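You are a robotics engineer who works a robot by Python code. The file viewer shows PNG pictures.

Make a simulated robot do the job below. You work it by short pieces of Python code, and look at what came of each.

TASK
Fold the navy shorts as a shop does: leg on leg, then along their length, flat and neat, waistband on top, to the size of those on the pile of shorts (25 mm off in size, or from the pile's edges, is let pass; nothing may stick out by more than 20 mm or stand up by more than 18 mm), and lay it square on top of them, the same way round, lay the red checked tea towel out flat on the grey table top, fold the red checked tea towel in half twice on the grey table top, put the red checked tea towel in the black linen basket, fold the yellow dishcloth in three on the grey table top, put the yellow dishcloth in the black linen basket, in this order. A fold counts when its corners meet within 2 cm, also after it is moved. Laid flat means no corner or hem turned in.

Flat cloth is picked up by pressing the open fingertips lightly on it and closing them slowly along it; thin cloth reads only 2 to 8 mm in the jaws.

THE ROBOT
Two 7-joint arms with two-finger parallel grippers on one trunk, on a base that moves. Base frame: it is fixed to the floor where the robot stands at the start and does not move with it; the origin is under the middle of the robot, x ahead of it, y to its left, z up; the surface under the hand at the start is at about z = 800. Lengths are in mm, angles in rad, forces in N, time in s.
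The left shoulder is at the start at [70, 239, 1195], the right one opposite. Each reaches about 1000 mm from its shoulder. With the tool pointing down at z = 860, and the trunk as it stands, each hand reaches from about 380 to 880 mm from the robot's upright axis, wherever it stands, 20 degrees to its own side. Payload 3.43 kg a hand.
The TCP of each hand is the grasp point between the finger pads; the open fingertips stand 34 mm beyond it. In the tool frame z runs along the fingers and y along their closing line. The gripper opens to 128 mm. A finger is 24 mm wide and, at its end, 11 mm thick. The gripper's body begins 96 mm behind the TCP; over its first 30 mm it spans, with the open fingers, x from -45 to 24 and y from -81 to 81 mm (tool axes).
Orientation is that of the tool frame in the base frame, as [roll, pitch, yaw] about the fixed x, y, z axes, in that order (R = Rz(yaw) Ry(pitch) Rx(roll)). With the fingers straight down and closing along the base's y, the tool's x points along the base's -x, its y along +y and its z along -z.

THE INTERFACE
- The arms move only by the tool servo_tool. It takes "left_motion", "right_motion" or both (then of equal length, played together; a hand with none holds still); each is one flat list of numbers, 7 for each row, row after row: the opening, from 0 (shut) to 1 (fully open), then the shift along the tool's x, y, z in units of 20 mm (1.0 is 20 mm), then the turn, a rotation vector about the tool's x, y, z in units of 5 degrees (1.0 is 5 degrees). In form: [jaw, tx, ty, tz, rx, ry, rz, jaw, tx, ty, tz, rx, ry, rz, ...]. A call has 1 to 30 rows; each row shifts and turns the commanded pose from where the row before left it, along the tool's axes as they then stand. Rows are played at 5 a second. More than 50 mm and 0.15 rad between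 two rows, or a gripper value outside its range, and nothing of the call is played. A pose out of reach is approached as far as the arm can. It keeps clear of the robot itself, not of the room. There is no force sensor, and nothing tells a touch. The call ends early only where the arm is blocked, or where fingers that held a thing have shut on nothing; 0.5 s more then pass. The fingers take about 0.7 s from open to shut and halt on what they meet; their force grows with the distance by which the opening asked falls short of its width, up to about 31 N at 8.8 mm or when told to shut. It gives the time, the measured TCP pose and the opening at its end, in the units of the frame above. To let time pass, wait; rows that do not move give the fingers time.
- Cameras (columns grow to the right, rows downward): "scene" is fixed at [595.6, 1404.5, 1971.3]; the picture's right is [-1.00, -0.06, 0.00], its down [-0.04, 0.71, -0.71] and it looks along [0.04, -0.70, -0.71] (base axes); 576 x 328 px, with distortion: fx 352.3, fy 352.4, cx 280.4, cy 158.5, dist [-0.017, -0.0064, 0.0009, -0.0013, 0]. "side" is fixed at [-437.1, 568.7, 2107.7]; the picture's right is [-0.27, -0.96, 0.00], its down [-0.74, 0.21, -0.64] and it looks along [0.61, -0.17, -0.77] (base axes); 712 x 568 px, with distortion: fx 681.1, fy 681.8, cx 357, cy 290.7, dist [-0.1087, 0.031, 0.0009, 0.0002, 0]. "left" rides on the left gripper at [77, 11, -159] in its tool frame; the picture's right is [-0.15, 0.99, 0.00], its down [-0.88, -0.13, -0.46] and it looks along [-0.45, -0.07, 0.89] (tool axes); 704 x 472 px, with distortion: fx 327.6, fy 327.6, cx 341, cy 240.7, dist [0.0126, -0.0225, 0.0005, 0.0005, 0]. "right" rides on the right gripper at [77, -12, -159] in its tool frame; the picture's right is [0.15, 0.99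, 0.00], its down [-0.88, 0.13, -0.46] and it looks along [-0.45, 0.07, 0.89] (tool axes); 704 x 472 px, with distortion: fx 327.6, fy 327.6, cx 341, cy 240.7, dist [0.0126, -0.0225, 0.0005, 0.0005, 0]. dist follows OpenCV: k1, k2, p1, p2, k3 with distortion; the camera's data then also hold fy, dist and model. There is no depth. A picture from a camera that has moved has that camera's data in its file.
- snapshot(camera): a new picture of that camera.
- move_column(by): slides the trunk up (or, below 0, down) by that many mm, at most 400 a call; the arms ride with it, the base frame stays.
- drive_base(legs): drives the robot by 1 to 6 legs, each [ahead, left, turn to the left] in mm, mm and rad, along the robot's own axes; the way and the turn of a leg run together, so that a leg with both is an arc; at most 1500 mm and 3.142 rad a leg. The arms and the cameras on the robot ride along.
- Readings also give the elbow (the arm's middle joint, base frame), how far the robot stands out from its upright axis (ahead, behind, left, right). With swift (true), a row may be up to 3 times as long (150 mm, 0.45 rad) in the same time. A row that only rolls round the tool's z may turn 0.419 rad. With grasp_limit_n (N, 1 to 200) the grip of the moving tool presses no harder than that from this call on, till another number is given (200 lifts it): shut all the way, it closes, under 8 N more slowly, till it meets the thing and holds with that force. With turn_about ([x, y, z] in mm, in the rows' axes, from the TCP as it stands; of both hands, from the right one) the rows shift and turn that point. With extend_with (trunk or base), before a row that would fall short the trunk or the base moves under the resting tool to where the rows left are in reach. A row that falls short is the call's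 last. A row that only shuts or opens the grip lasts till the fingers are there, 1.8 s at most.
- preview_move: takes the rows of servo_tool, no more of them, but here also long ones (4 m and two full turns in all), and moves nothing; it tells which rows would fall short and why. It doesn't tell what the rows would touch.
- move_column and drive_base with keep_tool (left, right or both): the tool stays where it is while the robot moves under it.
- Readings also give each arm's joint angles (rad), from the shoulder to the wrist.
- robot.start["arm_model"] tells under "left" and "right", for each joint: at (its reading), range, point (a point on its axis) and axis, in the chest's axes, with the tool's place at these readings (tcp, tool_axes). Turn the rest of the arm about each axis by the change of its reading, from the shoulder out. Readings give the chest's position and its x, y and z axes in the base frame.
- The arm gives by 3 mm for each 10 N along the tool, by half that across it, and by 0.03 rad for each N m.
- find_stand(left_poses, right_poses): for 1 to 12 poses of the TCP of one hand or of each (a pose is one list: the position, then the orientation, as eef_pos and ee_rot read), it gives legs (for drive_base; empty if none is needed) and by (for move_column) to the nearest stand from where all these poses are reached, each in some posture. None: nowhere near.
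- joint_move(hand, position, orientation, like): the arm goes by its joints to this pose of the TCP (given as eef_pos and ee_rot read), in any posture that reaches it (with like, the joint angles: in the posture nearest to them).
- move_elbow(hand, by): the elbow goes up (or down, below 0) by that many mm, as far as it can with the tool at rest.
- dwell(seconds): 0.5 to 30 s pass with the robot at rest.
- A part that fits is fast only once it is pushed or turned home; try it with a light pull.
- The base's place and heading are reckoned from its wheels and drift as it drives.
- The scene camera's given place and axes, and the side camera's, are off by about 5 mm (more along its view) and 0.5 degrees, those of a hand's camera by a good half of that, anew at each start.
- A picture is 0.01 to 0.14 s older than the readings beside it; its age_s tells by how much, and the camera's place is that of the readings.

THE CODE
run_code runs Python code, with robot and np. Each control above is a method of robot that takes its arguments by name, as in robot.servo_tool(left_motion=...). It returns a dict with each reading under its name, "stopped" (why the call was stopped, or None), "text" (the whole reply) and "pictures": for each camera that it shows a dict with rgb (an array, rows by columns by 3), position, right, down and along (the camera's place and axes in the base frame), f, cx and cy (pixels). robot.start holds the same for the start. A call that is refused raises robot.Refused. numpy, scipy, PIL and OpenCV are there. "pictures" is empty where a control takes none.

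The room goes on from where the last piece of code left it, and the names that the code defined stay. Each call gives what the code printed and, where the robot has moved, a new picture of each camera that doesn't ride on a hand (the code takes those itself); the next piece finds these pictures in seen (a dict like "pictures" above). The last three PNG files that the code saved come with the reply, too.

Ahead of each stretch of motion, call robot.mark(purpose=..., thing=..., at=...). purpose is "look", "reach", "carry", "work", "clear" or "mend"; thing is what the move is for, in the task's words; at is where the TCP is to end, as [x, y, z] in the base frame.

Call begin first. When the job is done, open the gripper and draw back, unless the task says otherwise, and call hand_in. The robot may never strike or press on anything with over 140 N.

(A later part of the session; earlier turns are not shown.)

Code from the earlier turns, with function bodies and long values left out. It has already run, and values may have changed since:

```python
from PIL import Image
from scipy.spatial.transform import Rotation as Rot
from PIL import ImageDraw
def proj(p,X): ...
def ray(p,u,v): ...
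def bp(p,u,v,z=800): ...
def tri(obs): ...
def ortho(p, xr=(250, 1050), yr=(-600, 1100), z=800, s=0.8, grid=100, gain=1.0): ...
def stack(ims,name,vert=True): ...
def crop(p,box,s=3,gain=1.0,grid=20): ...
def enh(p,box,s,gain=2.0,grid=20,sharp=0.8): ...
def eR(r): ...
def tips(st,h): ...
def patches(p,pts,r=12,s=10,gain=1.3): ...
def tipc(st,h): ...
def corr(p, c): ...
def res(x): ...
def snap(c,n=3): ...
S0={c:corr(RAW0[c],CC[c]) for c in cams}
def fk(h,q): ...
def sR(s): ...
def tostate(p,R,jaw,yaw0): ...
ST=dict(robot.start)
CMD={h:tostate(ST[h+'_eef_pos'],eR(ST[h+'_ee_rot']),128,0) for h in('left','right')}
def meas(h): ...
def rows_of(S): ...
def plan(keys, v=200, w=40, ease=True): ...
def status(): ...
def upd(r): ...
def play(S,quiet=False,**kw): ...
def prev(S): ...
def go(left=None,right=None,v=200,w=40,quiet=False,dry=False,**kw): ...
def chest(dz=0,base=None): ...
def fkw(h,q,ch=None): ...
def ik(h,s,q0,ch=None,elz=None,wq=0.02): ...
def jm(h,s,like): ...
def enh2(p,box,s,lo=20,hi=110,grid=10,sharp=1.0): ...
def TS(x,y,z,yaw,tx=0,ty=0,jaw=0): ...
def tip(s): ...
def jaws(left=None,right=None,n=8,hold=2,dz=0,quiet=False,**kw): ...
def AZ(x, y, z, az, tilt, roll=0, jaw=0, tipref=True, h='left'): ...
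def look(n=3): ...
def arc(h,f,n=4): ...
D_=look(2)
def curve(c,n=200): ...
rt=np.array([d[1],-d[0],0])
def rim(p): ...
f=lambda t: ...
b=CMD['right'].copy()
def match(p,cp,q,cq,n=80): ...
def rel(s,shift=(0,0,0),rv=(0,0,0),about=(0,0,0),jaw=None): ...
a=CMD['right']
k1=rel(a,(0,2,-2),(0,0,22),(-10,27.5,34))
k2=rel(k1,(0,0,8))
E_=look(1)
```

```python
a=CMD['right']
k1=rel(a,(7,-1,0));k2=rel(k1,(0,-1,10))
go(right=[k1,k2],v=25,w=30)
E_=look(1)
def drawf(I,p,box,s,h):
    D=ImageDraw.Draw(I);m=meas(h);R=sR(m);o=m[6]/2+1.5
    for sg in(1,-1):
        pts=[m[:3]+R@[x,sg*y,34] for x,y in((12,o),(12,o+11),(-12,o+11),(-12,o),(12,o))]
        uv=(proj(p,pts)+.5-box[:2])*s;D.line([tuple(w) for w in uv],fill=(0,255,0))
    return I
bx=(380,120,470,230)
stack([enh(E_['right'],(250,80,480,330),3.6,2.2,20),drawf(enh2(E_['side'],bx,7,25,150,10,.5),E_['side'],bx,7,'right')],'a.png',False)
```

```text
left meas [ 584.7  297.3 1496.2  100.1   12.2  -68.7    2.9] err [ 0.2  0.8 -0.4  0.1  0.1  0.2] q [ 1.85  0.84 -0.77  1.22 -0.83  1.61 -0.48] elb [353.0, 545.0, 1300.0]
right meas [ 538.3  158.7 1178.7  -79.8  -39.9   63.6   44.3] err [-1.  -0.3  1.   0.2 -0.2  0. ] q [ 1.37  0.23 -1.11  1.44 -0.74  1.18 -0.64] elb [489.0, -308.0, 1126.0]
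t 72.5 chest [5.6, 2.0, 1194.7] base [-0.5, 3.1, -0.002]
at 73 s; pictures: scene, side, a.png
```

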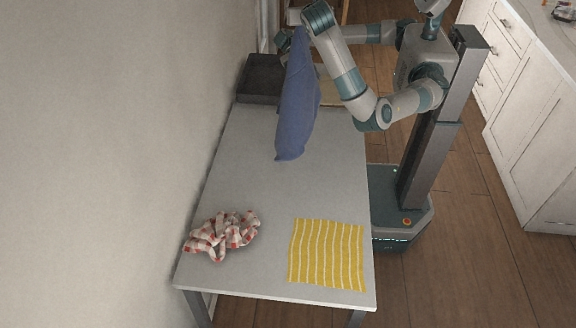

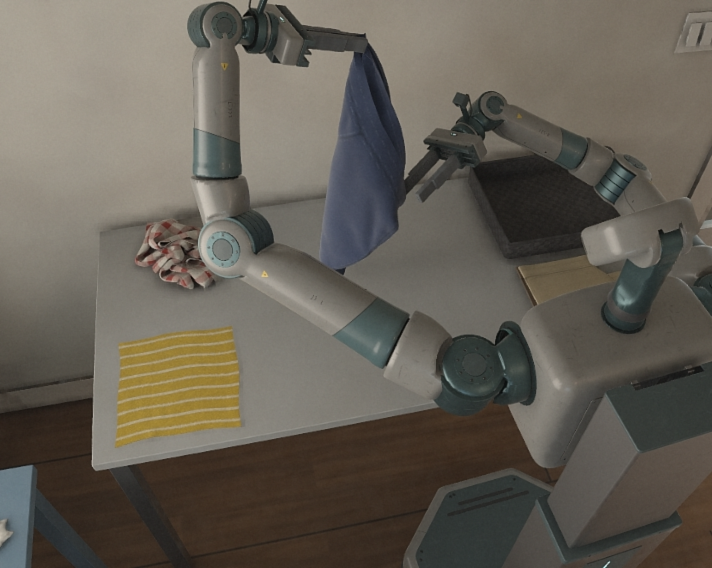

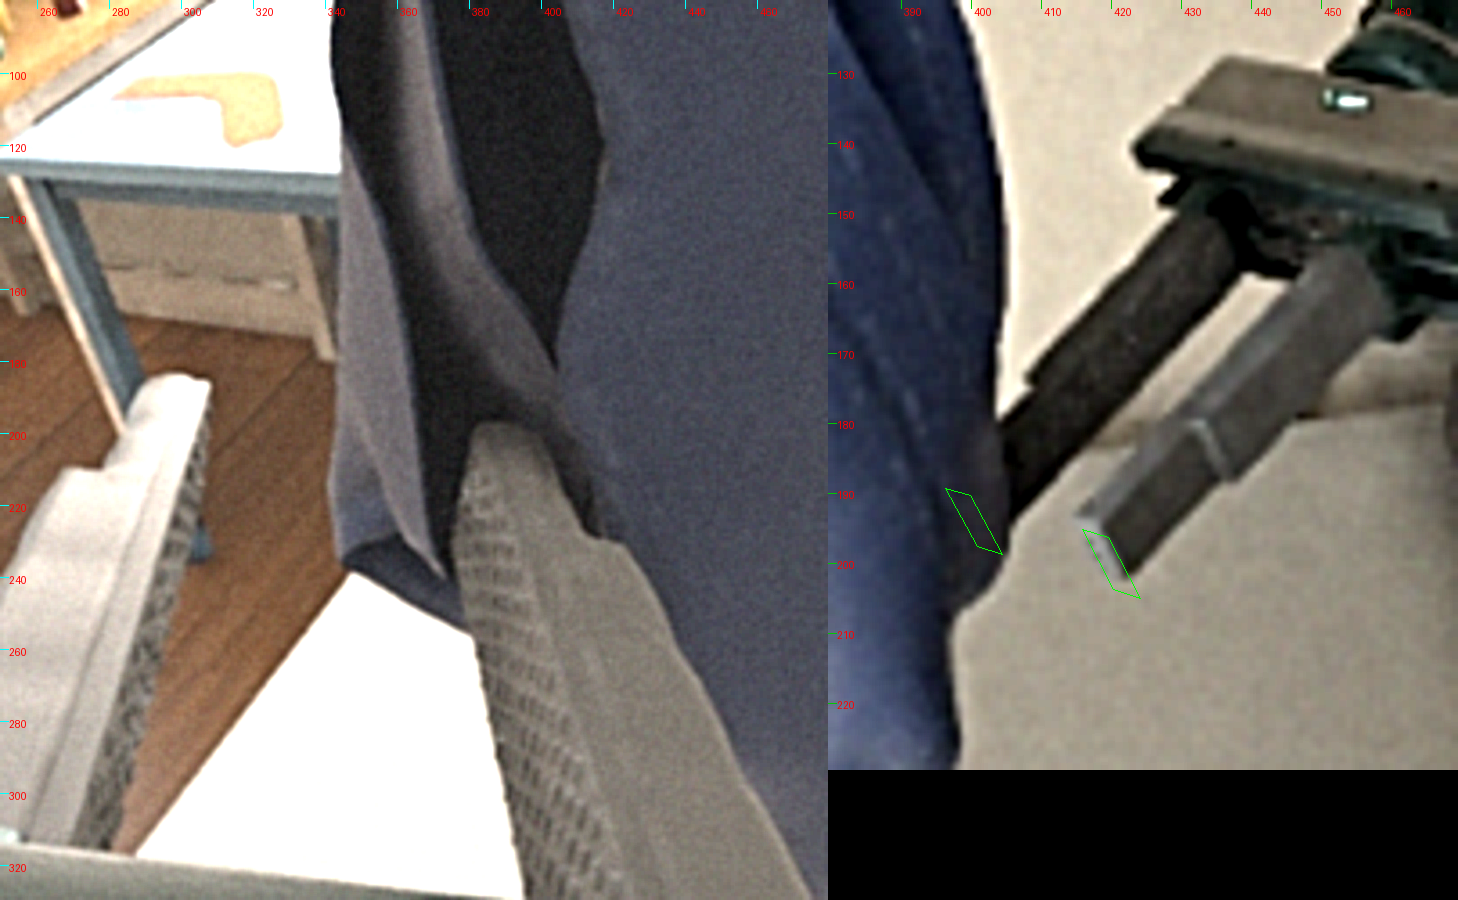

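```python
a=CMD['right']
k1=rel(a,(0,-7,22),(12,0,0),(0,27.5,34))
print(k1,np.degrees(np.arctan2(sR(k1)[1,2],sR(k1)[0,2])))
go(right=[k1],v=40,w=30)
E_=look(1)
stack([enh(E_['right'],(250,80,480,330),3.6,2.2,20),drawf(enh2(E_['side'],bx,7,25,150,10,.5),E_['side'],bx,7,'right')],'a.png',False)
```

```text
[ 531.1   173.22 1173.08  -71.18  -54.69   58.04   44.  ] 133.29720777975407
left meas [ 584.5  297.  1496.4  100.1   12.2  -68.7    2.9] err [ 0.   0.5 -0.2  0.1  0.1  0.2] q [ 1.85  0.84 -0.77  1.22 -0.83  1.61 -0.48] elb [353.0, 545.0, 1300.0]
right meas [ 529.6  172.4 1174.1  -71.2  -54.7   58.1   44.3] err [-1.5 -0.8  1.  -0.  -0.   0. ] q [ 1.35  0.11 -1.09  1.26 -0.64  1.38 -0.75] elb [492.0, -257.0, 1115.0]
t 75.8 chest [5.6, 2.2, 1194.7] base [-0.5, 3.1, -0.002]
at 76 s; pictures: scene, side, a.png
```

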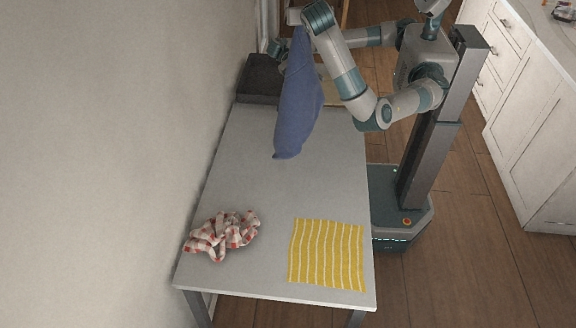

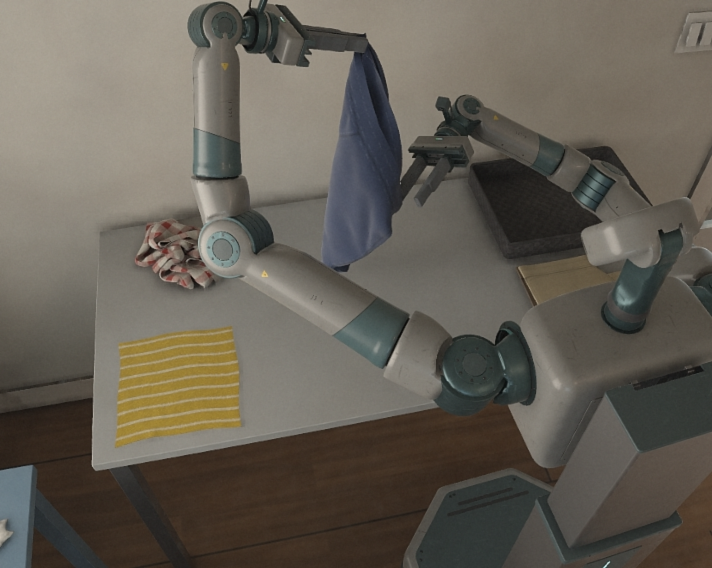

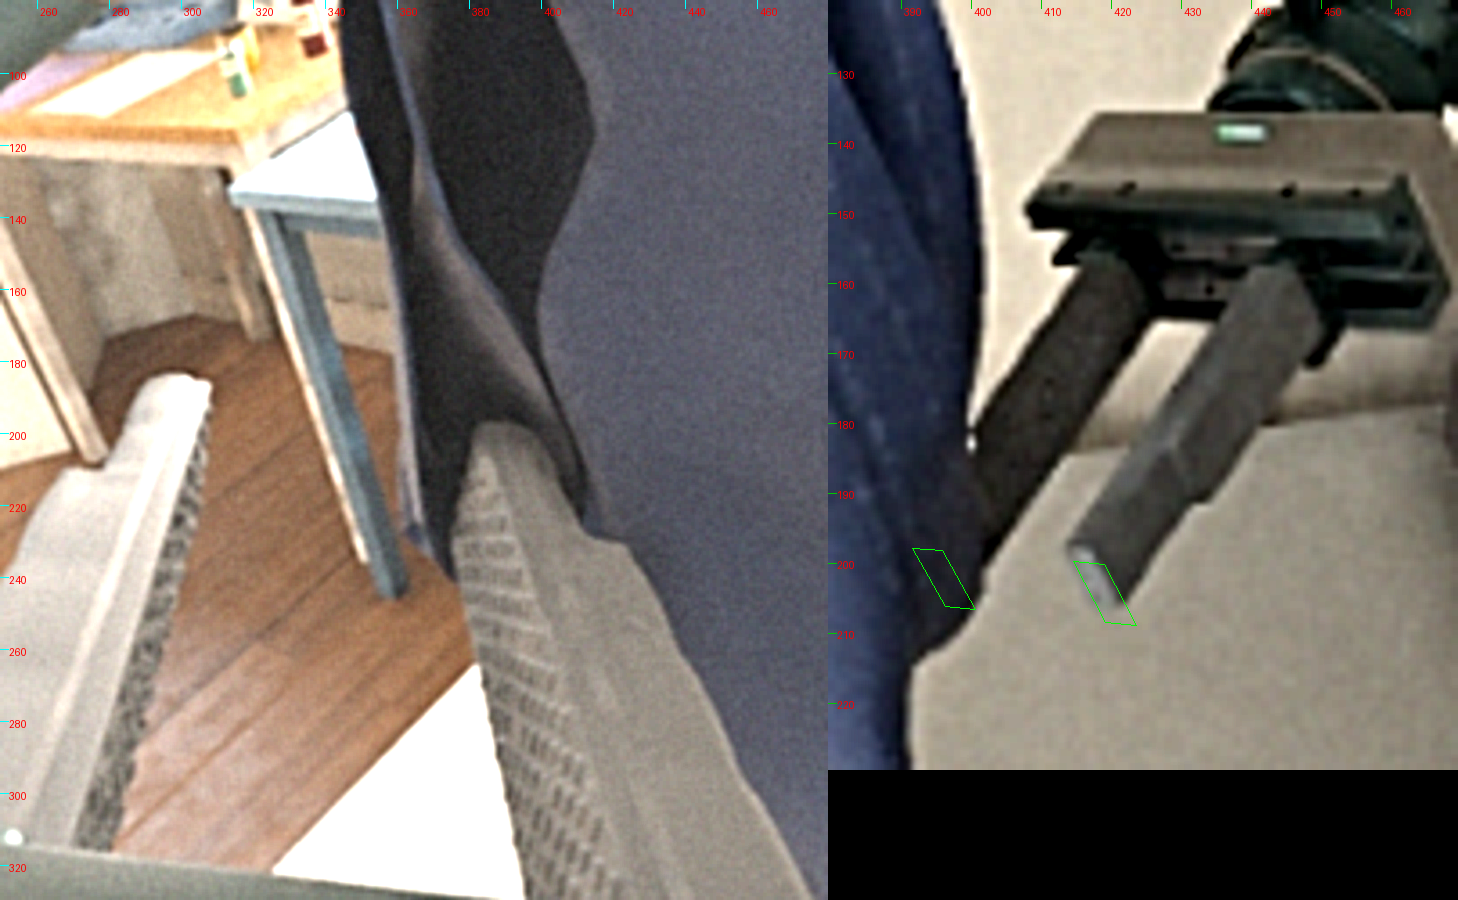

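```python
E_=look(6)
m=meas('right');R=sR(m)
X=match(E_['right'],[(361,160),(363,180),(364,200),(366,215),(370,232),(375,241)],E_['side'],[(397,165),(398.5,178),(399.5,185),(400.5,191),(401.5,198),(401,205)])
print(((X-m[:3])@R).round(1))
stack([enh2(E_['right'],(335,120,445,270),6,10,90,10,.6),drawf(enh2(E_['side'],(380,150,430,225),12,10,80,5,.6),E_['side'],(380,150),12,'right')],'a.png',False)
```

```text
(361, 160) 0.2 [400. 189.] [ 522.  209. 1196.]
(363, 180) 0.4 [401. 193.] [ 522.  207. 1184.]
(364, 200) 0.1 [401. 199.] [ 519.  205. 1171.]
(366, 215) 0.2 [401. 205.] [ 516.  207. 1157.]
(370, 232) 5.0 [401. 205.] [ 522.  202. 1150.]
(375, 241) 5.7 [401. 205.] [ 527.  201. 1145.]
[[ 33.1   6.5  26.8]
 [ 21.5   9.8  27.9]
 [  8.2  12.9  31. ]
 [ -3.8  16.6  36.8]
 [-11.3  21.8  30.9]
 [-15.4  25.7  27.4]]
at 77 s; pictures: a.png
```

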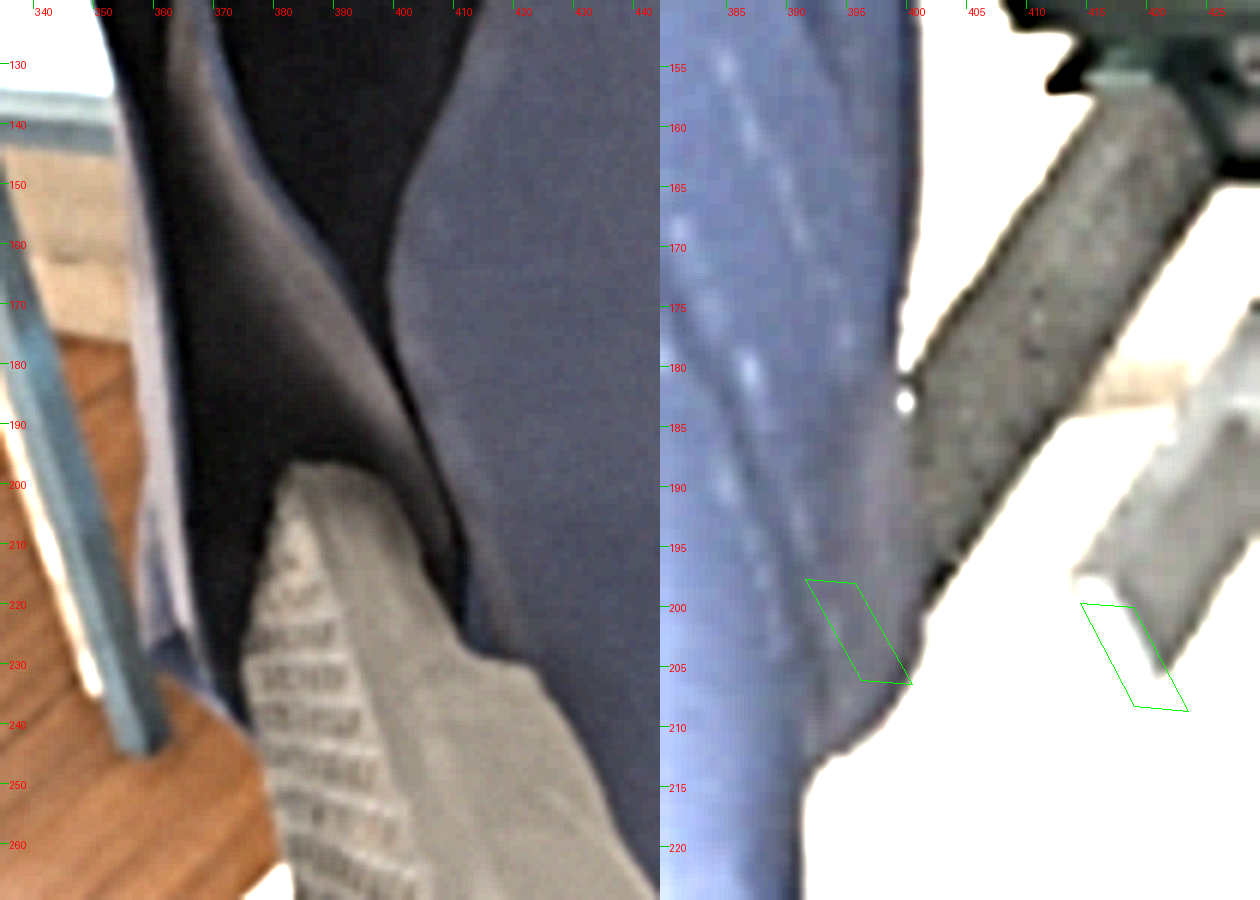

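```python
def fingerpose(P,az,tilt,roll,jaw,sg=1,h='right'):
    s=AZ(0,0,0,az,tilt,roll,jaw,h=h);s[:3]+=np.array(P)-sR(s)[:,1]*sg*(jaw/2+7);return s
a=CMD['right'].copy();print(tip(a)+sR(a)[:,1]*29)
k1=fingerpose([574,143,1166],120,78,-8,44);k2=fingerpose([570,120,1135],108,98,0,50);k3=fingerpose([562,122,1106],100,112,0,52)
r=go(right=[k1,k2,k3],v=[25,50,50],w=25,dry=True)
if 'every row' in r['text']:
    robot.mark(purpose='mend',thing='navy shorts',at=k3[:3].round().tolist())
    go(right=[k1,k2,k3],v=[25,50,50],w=25)
    seq=[]
    for i in range(4):
        upd(robot.dwell(seconds=0.7))
        seq.append((ST['time'],snap('right',1),snap('side',1)))
    stack([Image.fromarray(np.hstack([np.asarray(enh(s[1],(270,90,450,300),2.,2.4,20)) for s in seq])),Image.fromarray(np.hstack([np.asarray(enh2(s[2],(385,165,445,245),6,25,150,10,.5)) for s in seq]))],'a.png')
```

```text
[ 528.83  214.12 1155.21]
preview 27 rows: every row is in reach
STOPPED stopped in row 27 (right hand): the arm was blocked; the commanded pose is now the measured one | time: 83.6
left_eef_pos: [586.5, 290.2, 1484.7]
left_ee_rot: [3.117, -1.189, -1.382]
left_opening: 2.9
left_joint angles: [1.838, 0.84, -0.778, 1.237, -0.836, 1.623, -0.485]
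left_elbow: [356.0, 543.0, 1298.0]
right_eef_pos: [536.4, 85.8, 1120.8]
right_ee_rot: [0.161, -1.176, -1.52]
right_opening: 50.4
right_joint angles: [0.742, 0.332, -0.761, 1.745, -0.656, 0.822, -1.37]
right_elbow: [366.0, -357.0, 907.0]
right joints allow a turn about the tool's z of: [5.76, -1.92]
trunk travel left (down, u
left meas [ 586.5  290.2 1484.7   99.9   11.   -67.2    2.9] err [  2.   -6.3 -11.9  -0.1  -1.1   1.7] q [ 1.84  0.84 -0.78  1.24 -0.84  1.62 -0.48] elb [356.0, 543.0, 1298.0]
right meas [ 536.4   85.8 1120.8  -73.3  -25.1  109.5   50.4] err [ 1.4  0.6 27.5  6.7 -5.6 -0.8] q [ 0.74  0.33 -0.76  1.74 -0.66  0.82 -1.37] elb [366.0, -357.0, 907.0]
t 83.6 chest [5.3, 1.7, 1194.8] base [-0.3, 3.2, -0.002]
Traceback (most recent call last):
  File "code37", line 9, in <module>
    go(right=[k1,k2,k3],v=[25,50,50],w=25)
    ~~^^^^^^^^^^^^^^^^^^^^^^^^^^^^^^^^^^^^
  File "code8", line 73, in go
    return play(S,quiet,**kw)
  File "code8", line 61, in play
    raise RuntimeError('stopped')
RuntimeError: stopped
at 84 s; pictures: scene, side
```

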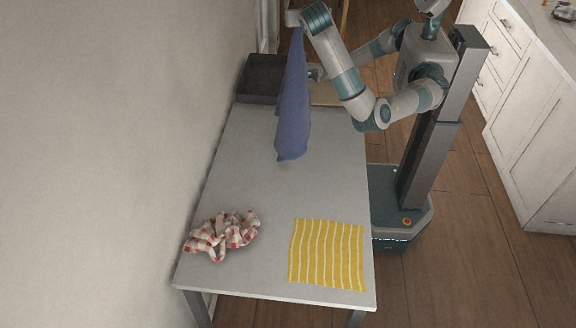

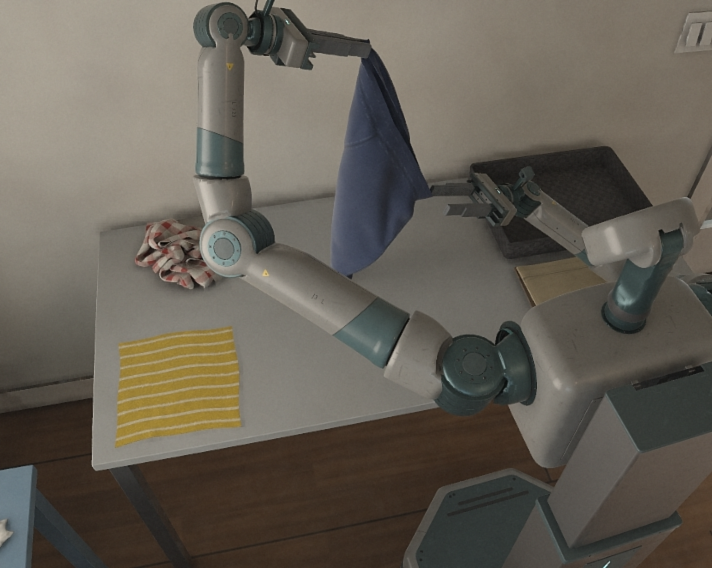

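```python
F_=look(4)
bx=(380,150,490,240)
stack([enh(F_['right'],(230,60,500,330),2.8,2.2,20),drawf(enh2(F_['side'],bx,6.5,20,150,10,.5),F_['side'],bx,6.5,'right')],'a.png',False)
stack([enh(F_['left'],(290,160,400,300),4,1.5),enh(F_['scene'],(290,20,400,120),6,1.5),enh(S0['scene'],(290,20,400,120),6,1.5)],'b.png',False)
print(CMD); print({k:v for k,v in ST.items() if k in('text',)})
```

```text
{'left': array([ 584.45,  296.46, 1496.63,  100.  ,   12.16,  -68.94,    0.  ]), 'right': array([ 536.4 ,   85.8 , 1120.8 ,  -73.29,  -25.05,  109.48,   52.  ])}
{'text': "time: 83.6\nleft_eef_pos: [586.5, 290.2, 1484.7]\nleft_ee_rot: [3.117, -1.189, -1.382]\nleft_opening: 2.9\nleft_joint angles: [1.838, 0.84, -0.778, 1.237, -0.836, 1.623, -0.485]\nleft_elbow: [356.0, 543.0, 1298.0]\nright_eef_pos: [536.4, 85.8, 1120.8]\nright_ee_rot: [0.161, -1.176, -1.52]\nright_opening: 50.4\nright_joint angles: [0.742, 0.332, -0.761, 1.745, -0.656, 0.822, -1.37]\nright_elbow: [366.0, -357.0, 907.0]\nright joints allow a turn about the tool's z of: [5.76, -1.92]\ntrunk travel left (down, up): [-675.0, 265.0]\nrobot x, y, heading: [-0.3, 3.2, -0.002]\nstands out: [640.0, 300.0, 630.0, 440.0]\nchest position: [5.3, 1.7, 1194.8]\nchest axes: [[1.0, 0.0003, -0.0043], [-0.0003, 1.0, -0.0013], [0.0043, 0.0013, 1.0]]\nstopped in row 27 (right hand): the arm was blocked; the commanded pose is now the measured one"}
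at 86 s; pictures: a.png, b.png
```

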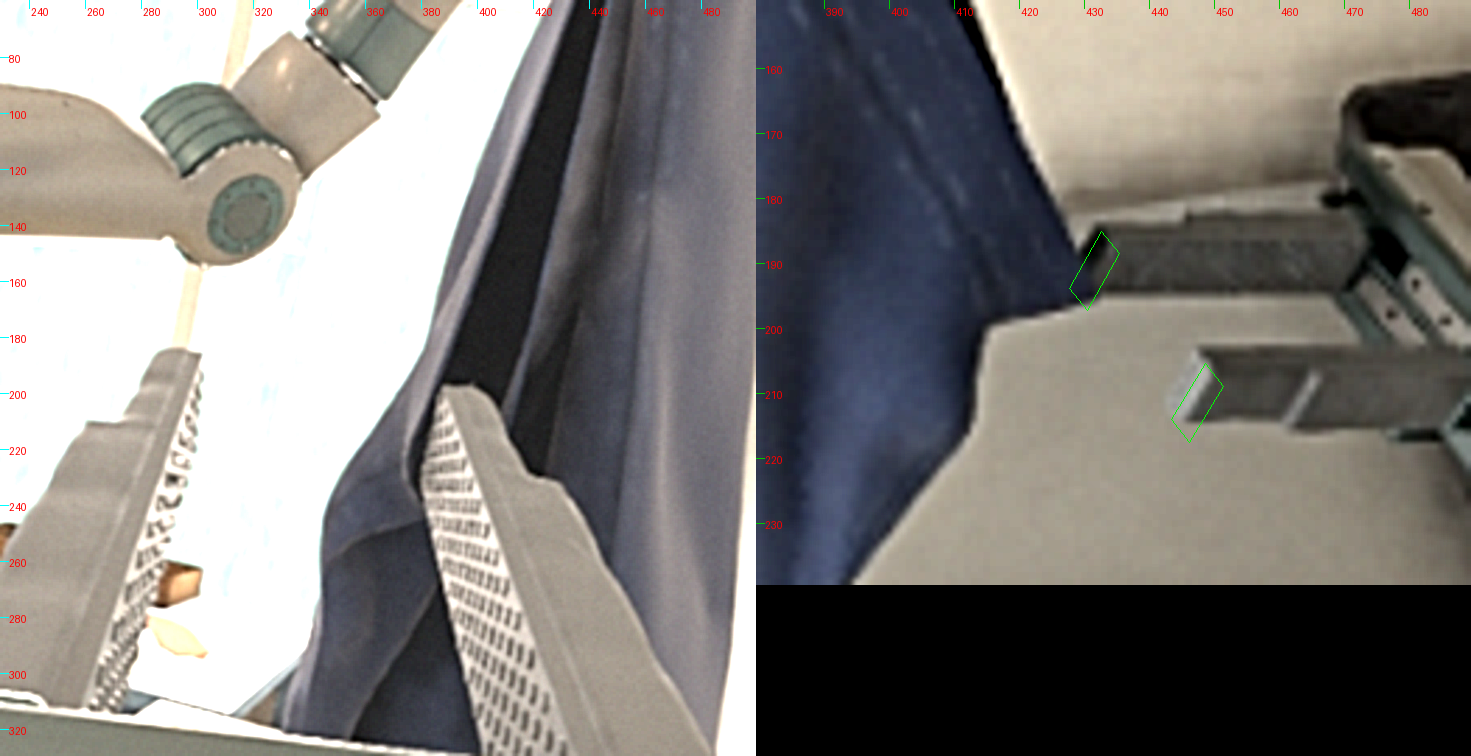

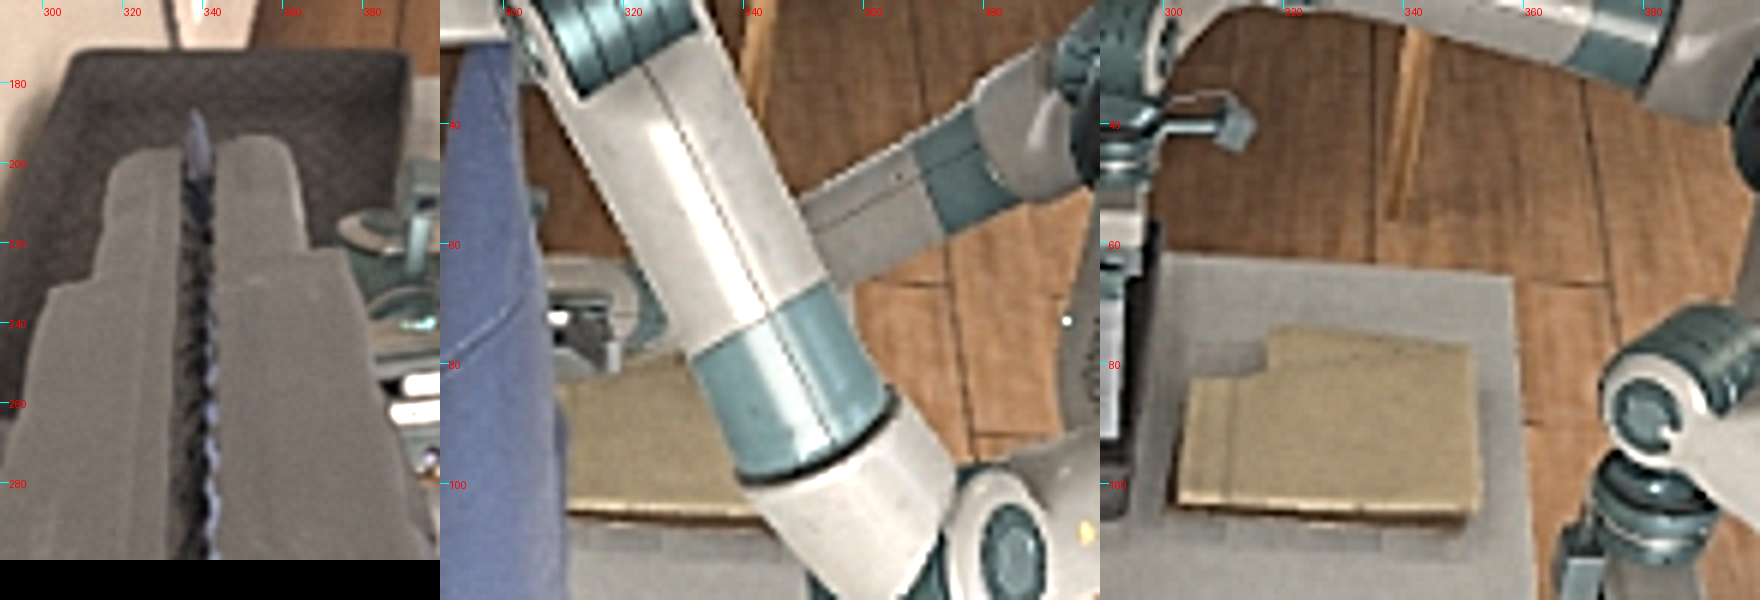

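```python
upd(robot.dwell(seconds=0.5));status()
g=tip(meas('left'));a=CMD['right'].copy();m=meas('right')
hook=m[:3]+sR(m)@[-12,32,32];u=(g-hook)/np.linalg.norm(g-hook);print(hook,g,np.linalg.norm(g-hook),u)
def pitched(t):
    s=rel(a,(0,0,0),(0,0,5*min(1,3*t)),(-12,32,32));s=rel(s,(0,0,0),(0,-90*t,0),(-12,32,32));s[:3]+=u*4*min(1,2*t);return s
Rk=[pitched(t) for t in np.linspace(0,1,7)[1:]];print(np.array(Rk))
go(right=Rk,v=80,w=25,dry=True)
stack([enh(F_['side'],(490,235,620,315),5,1.5),enh(S0['side'],(490,235,620,315),5,1.5)],'a.png',False)
```

```text
left meas [ 586.   290.7 1485.5   99.9   11.2  -67.4    2.9] err [  1.5  -5.8 -11.1  -0.1  -1.    1.6] q [ 1.84  0.84 -0.78  1.24 -0.84  1.62 -0.48] elb [356.0, 544.0, 1298.0]
right meas [ 535.8   86.5 1123.1  -72.9  -25.3  109.7   50.4] err [-0.6  0.7  2.3  0.4 -0.3  0.2] q [ 0.74  0.33 -0.76  1.74 -0.66  0.82 -1.37] elb [366.0, -355.0, 907.0]
t 88.6 chest [5.1, 1.7, 1195.0] base [-0.5, 3.1, -0.002]
[ 560.25  126.29 1126.44] [ 591.17  259.54 1472.93] 372.51368843654024 [0.08 0.36 0.93]
[[ 536.7    86.69 1132.23  -76.22  -21.14   94.99   52.  ]
 [ 537.2    89.95 1143.1   -77.62  -19.19   80.05   52.  ]
 [ 536.24   95.53 1151.58  -77.39  -16.05   65.38   52.  ]
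 [ 534.76  102.28 1157.23  -77.2   -12.82   50.73   52.  ]
 [ 532.95  110.21 1160.89  -77.03   -9.51   36.1    52.  ]
 [ 530.94  118.78 1162.33  -76.88   -6.15   21.48   52.  ]]
preview 20 rows: every row is in reach
at 89 s; pictures: scene, side, a.png
```

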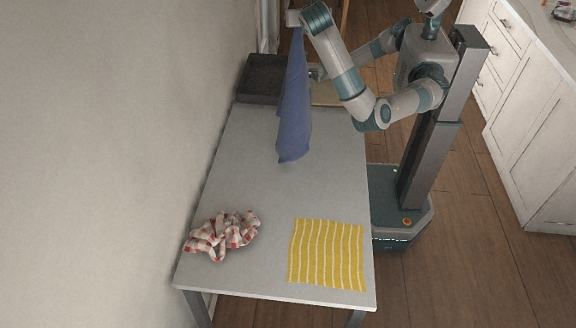

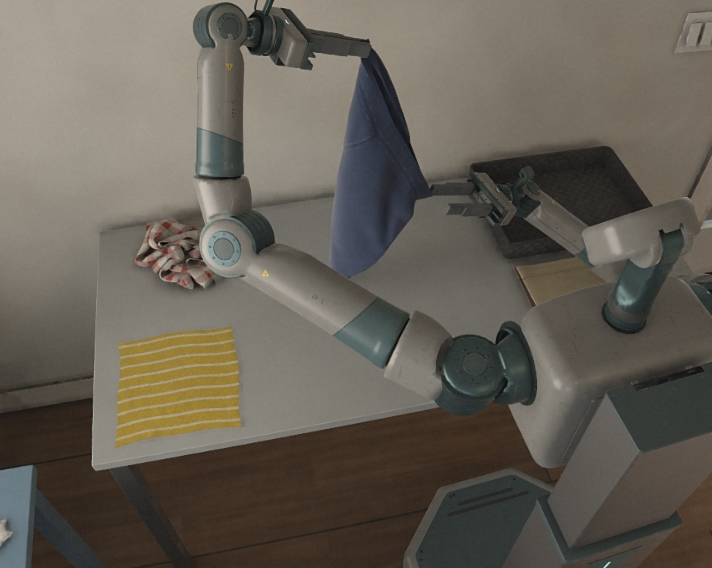

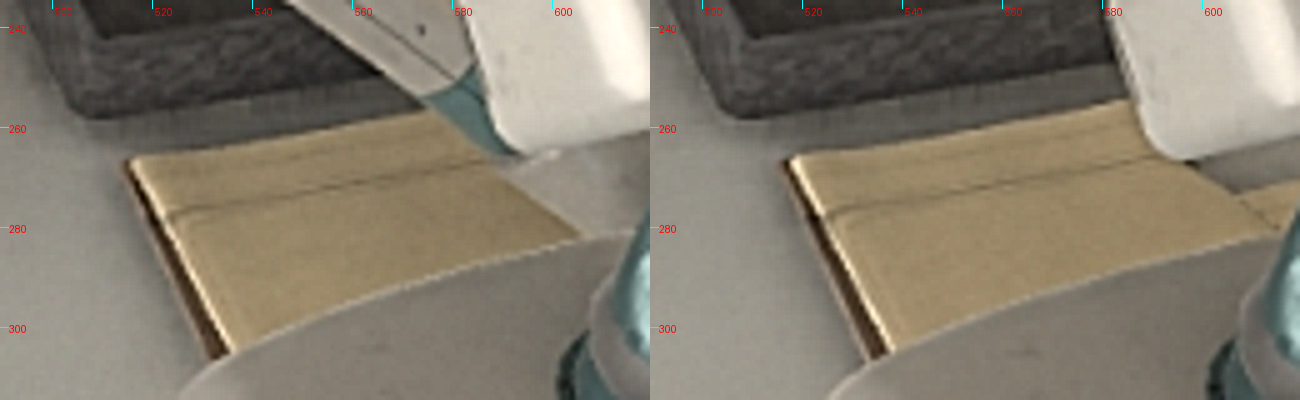

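```python
robot.mark(purpose='mend',thing='navy shorts',at=Rk[-1][:3].round().tolist())
go(right=Rk,v=80,w=25)
E_=look(2)
bx=(380,130,470,230)
stack([enh(E_['right'],(250,80,480,330),3.6,2.2,20),drawf(enh2(E_['side'],bx,7,20,130,10,.5),E_['side'],bx,7,'right')],'a.png',False)
```

```text
left meas [ 586.   290.6 1485.8   99.8   11.   -67.4    2.9] err [  1.5  -5.9 -10.8  -0.2  -1.1   1.5] q [ 1.84  0.84 -0.78  1.24 -0.83  1.62 -0.48] elb [355.0, 544.0, 1298.0]
right meas [ 531.5  118.3 1164.   -77.    -5.9   21.4   50.4] err [ 0.6 -0.5  1.7 -0.1  0.2 -0. ] q [ 1.89  0.21 -1.49  1.61 -1.1   1.34 -0.37] elb [473.0, -296.0, 1332.0]
t 93.1 chest [5.3, 2.1, 1194.7] base [-0.5, 3.1, -0.002]
at 93 s; pictures: scene, side, a.png
```

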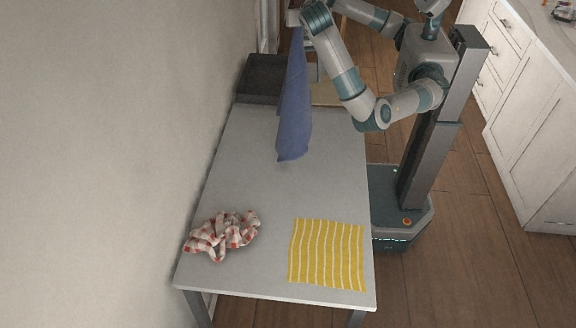

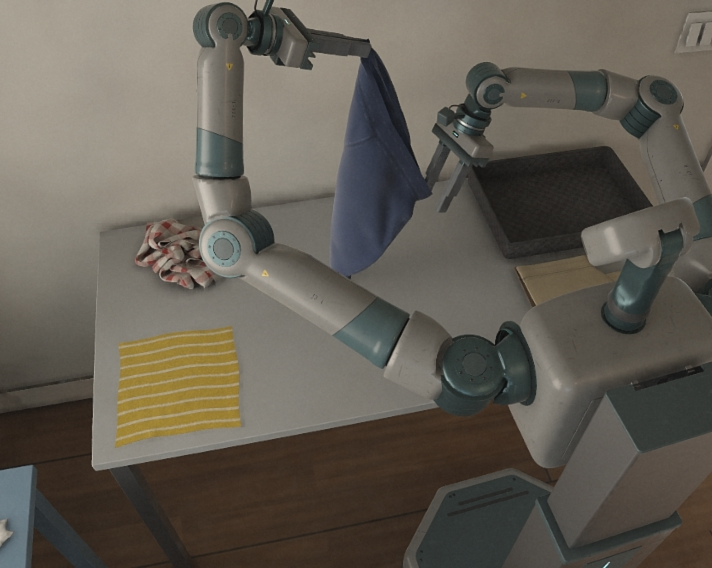

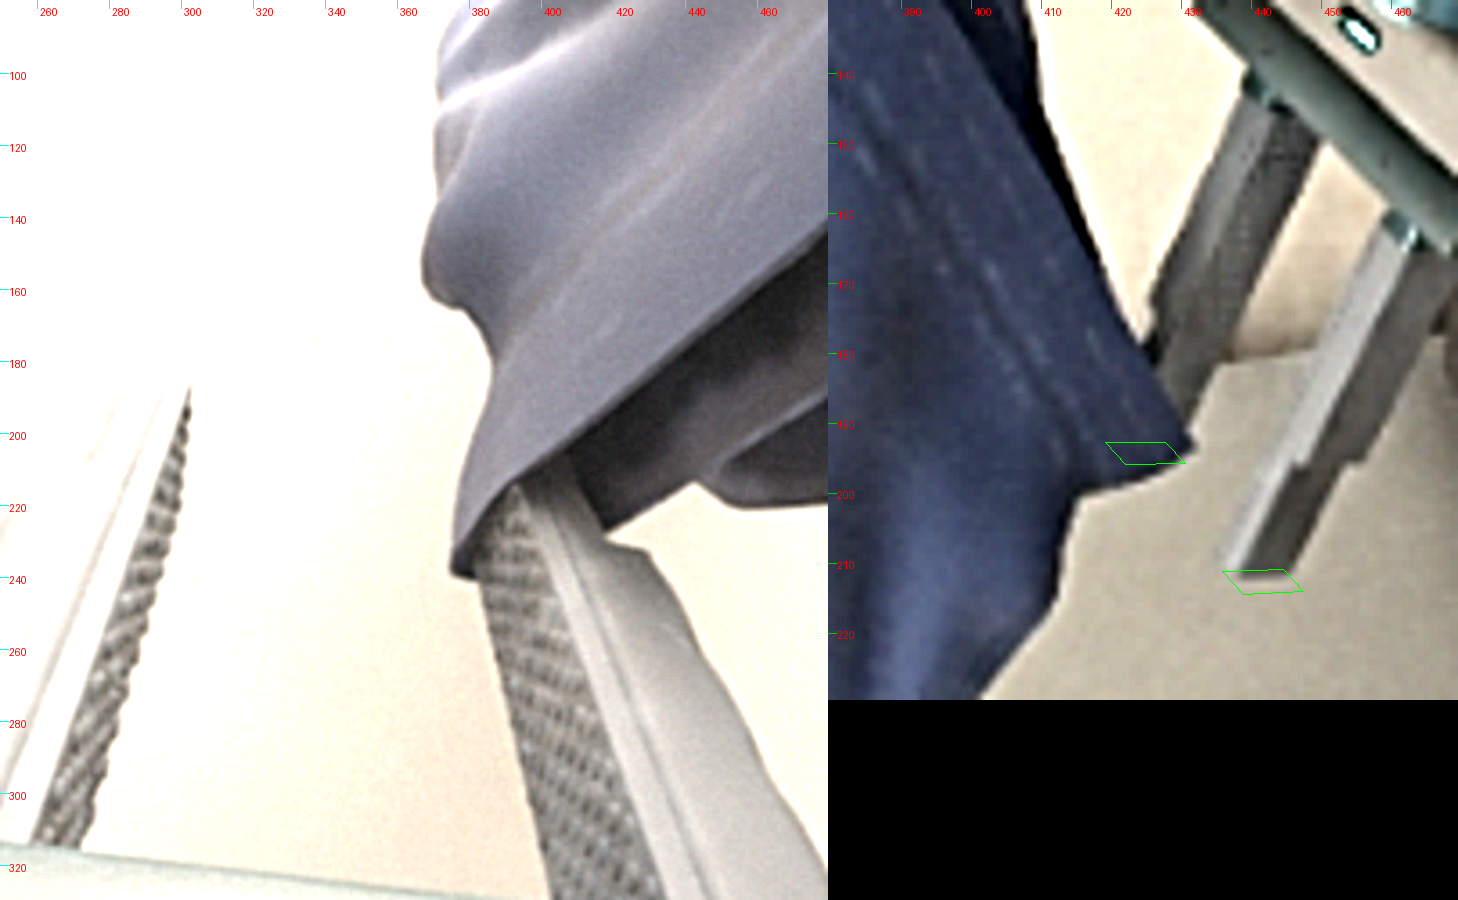

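```python
a=CMD['right'].copy()
S=[rel(a,(0,24*t,0),jaw=52*(1-t)) for t in np.linspace(0,1,7)];S+=[S[-1]]*2
robot.mark(purpose='reach',thing='navy shorts',at=S[-1][:3].round().tolist())
play({'right':np.array(S)})
E_=look(2)
stack([enh(E_['right'],(250,80,480,330),3.6,1.8,20),drawf(enh2(E_['side'],bx,7,20,130,10,.5),E_['side'],bx,7,'right')],'a.png',False)
```

```text
left meas [ 586.1  290.6 1485.9   99.8   11.   -67.4    2.9] err [  1.6  -5.9 -10.7  -0.2  -1.1   1.5] q [ 1.84  0.84 -0.78  1.24 -0.83  1.62 -0.48] elb [355.0, 544.0, 1298.0]
right meas [ 554.8  123.7 1163.1  -76.8   -5.9   21.4    2.2] err [ 0.5 -0.6  1.2  0.1  0.3 -0.1] q [ 1.88  0.18 -1.49  1.52 -1.1   1.36 -0.44] elb [476.0, -284.0, 1327.0]
t 95.0 chest [5.4, 2.1, 1194.7] base [-0.5, 3.1, -0.002]
at 95 s; pictures: scene, side, a.png
```

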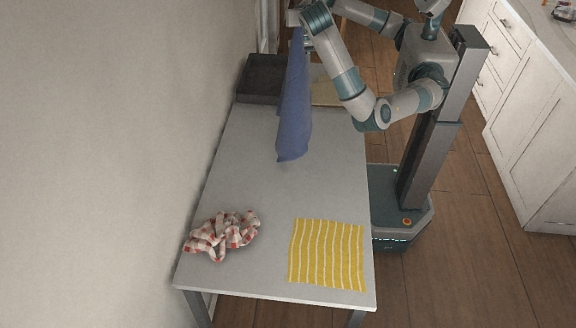

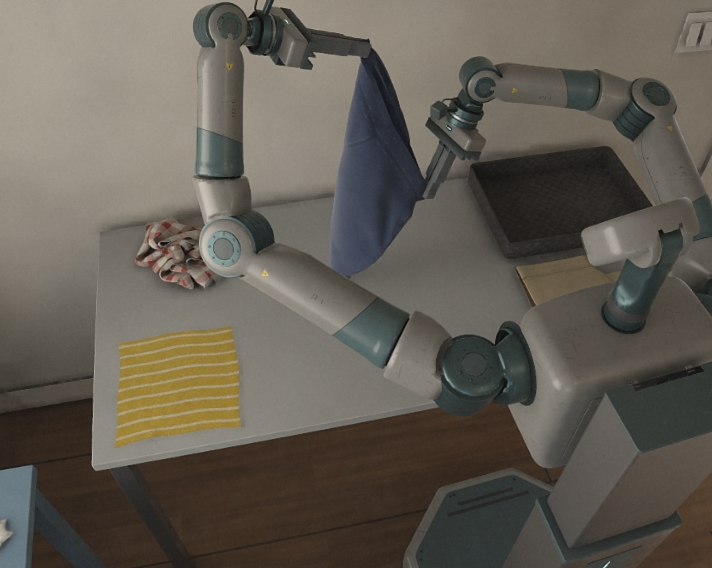

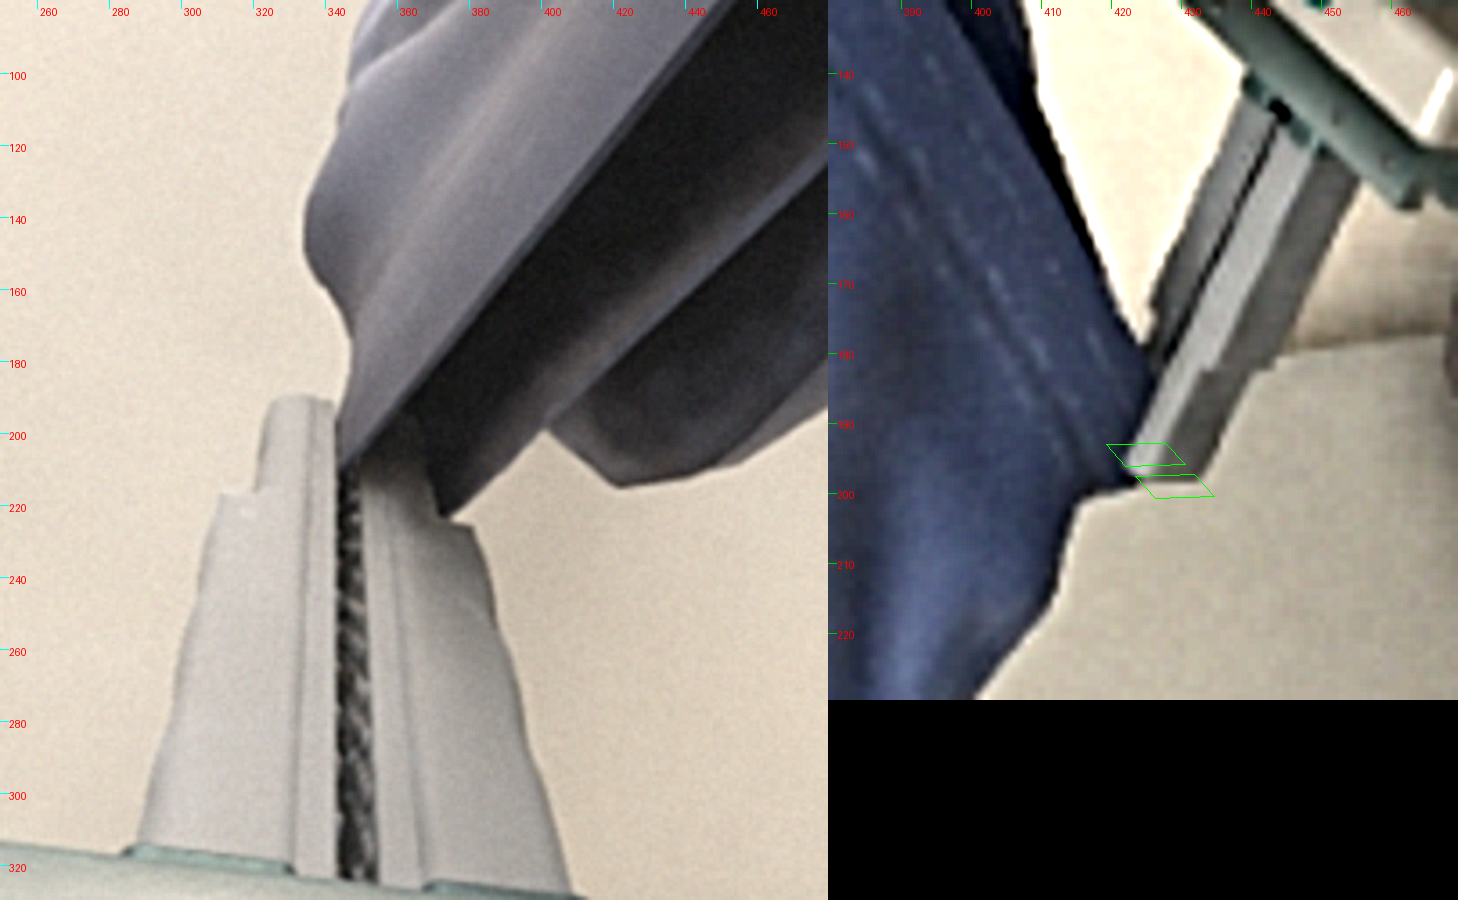

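```python
def both(mid,ang,dist,oL,oR,az=90):
    # two tips dist apart; ang: elevation of the line from right to left tip
    u=np.array([np.cos(np.radians(az))*np.cos(np.radians(ang)),np.sin(np.radians(az))*np.cos(np.radians(ang)),np.sin(np.radians(ang))])
    return TS(*(mid+u*dist/2),*oL,0),TS(*(mid-u*dist/2),*oR,0)
tl,tr=tip(CMD['left']),tip(CMD['right']);dv=tl-tr
m0=(tl+tr)/2;d0=np.linalg.norm(dv);ang0=np.degrees(np.arcsin(dv[2]/d0));az0=np.degrees(np.arctan2(dv[1],dv[0]));print(m0,d0,ang0,az0,np.linalg.norm(tip(meas('left'))-tip(meas('right'))))
oL0,oR0=CMD['left'][3:6].copy(),CMD['right'][3:6].copy()
oL1,oR1=np.array([220,62,-8.]),np.array([-92,58,-5.]);m1=np.array([680,215,1395.])
K=[both(m0+(m1-m0)*t,ang0*(1-t),max(358,d0-120*t),oL0+(oL1-oL0)*t,oR0+(oR1-oR0)*t,az0+(86.5-az0)*t) for t in np.linspace(0,1,7)[1:]]
Lk=[k[0] for k in K];Rk=[k[1] for k in K]
r=go(left=Lk,right=Rk,v=130,w=32,dry=True)
if 'every row' in r['text']:
    robot.mark(purpose='work',thing='navy shorts',at=Rk[-1][:3].round().tolist())
    go(left=Lk,right=Rk,v=130,w=32)
    E_=look(1)
    stack([enh(E_['right'],(150,100,550,350),1.8,1.8,50),enh(E_['left'],(150,100,550,350),1.8,1.8,50)],'a.png',False)
```

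```text
[ 570.37  200.87 1307.71] 379.10086274753246 69.27815855174376 72.97706111912711 365.4667211237711
preview 20 rows: every row is in reach
left meas [ 661.6  392.8 1403.1  218.5   61.    -8.     2.9] err [ 0.6 -4.7 -7.6 -1.5 -1.   0. ] q [ 1.99  1.08 -1.18  1.81 -1.81  1.37  1.41] elb [272.0, 604.0, 1300.0]
right meas [ 640.2   39.  1413.1  -91.9   57.9   -5.     2.2] err [-0.1  0.2  0.2  0.1 -0.1  0. ] q [ 2.44  0.16 -1.72  1.61 -1.74  1.48 -0.1 ] elb [352.0, -274.0, 1518.0]
t 101.7 chest [4.4, 2.3, 1194.7] base [-0.5, 3.1, -0.002]
at 102 s; pictures: scene, side, a.png
```

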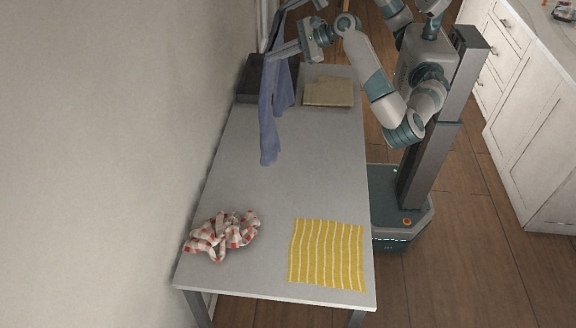

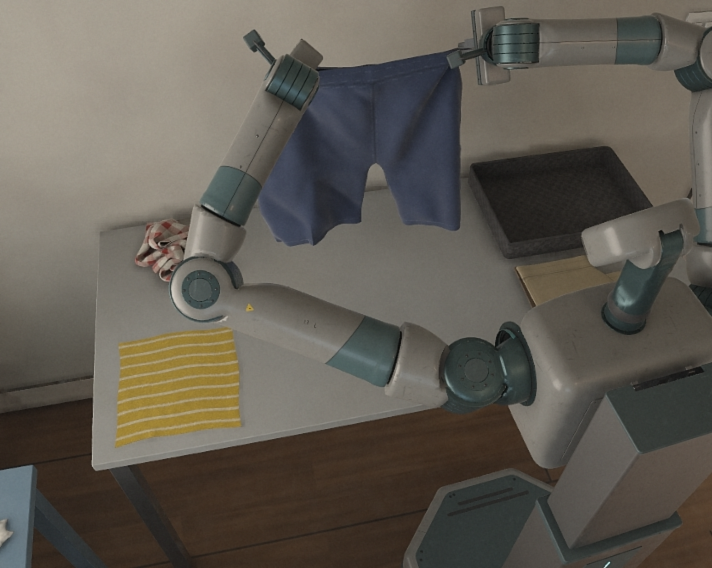

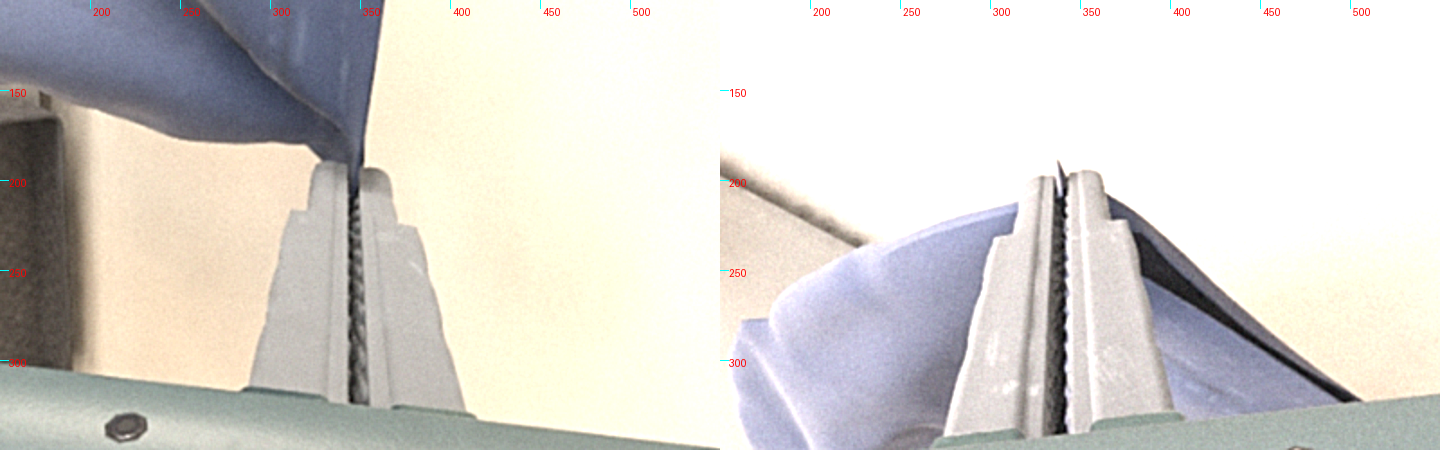

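```python
upd(robot.dwell(seconds=1));
def sync(*hs):
    for h in hs:
        m=meas(h);m[6]=CMD[h][6];CMD[h]=m
sync('left','right')
print(tip(CMD['left']),tip(CMD['right']))
E_=look(1)
stack([enh(E_['side'],(240,20,490,260),3.6,1.7),enh(E_['scene'],(240,0,320,180),4.8,1.5,10)],'a.png',False)
def onplane(p,u,v,X0,n):
    d=ray(p,u,v);n=np.array(n,float);return p['position']+d*((np.array(X0)-p['position'])@n)/(d@n)
tl,tr=tip(CMD['left']),tip(CMD['right']);n=np.cross(tl-tr,[0,0,1])
for uv in[(459,229),(404,224),(376,163),(361,221),(275,243),(460,100),(375,65)]: print(uv,onplane(E_['side'],*uv,tl,n).round())
```

```text
[ 691.24  388.74 1386.8 ] [ 668.96   36.44 1395.14]
(459, 229) [666. -12. 885.]
(404, 224) [675. 135. 931.]
(376, 163) [ 680.  210. 1135.]
(361, 221) [682. 242. 963.]
(275, 243) [695. 451. 931.]
(460, 100) [ 669.   34. 1277.]
(375, 65) [ 680.  219. 1382.]
at 105 s; pictures: scene, side, a.png
```

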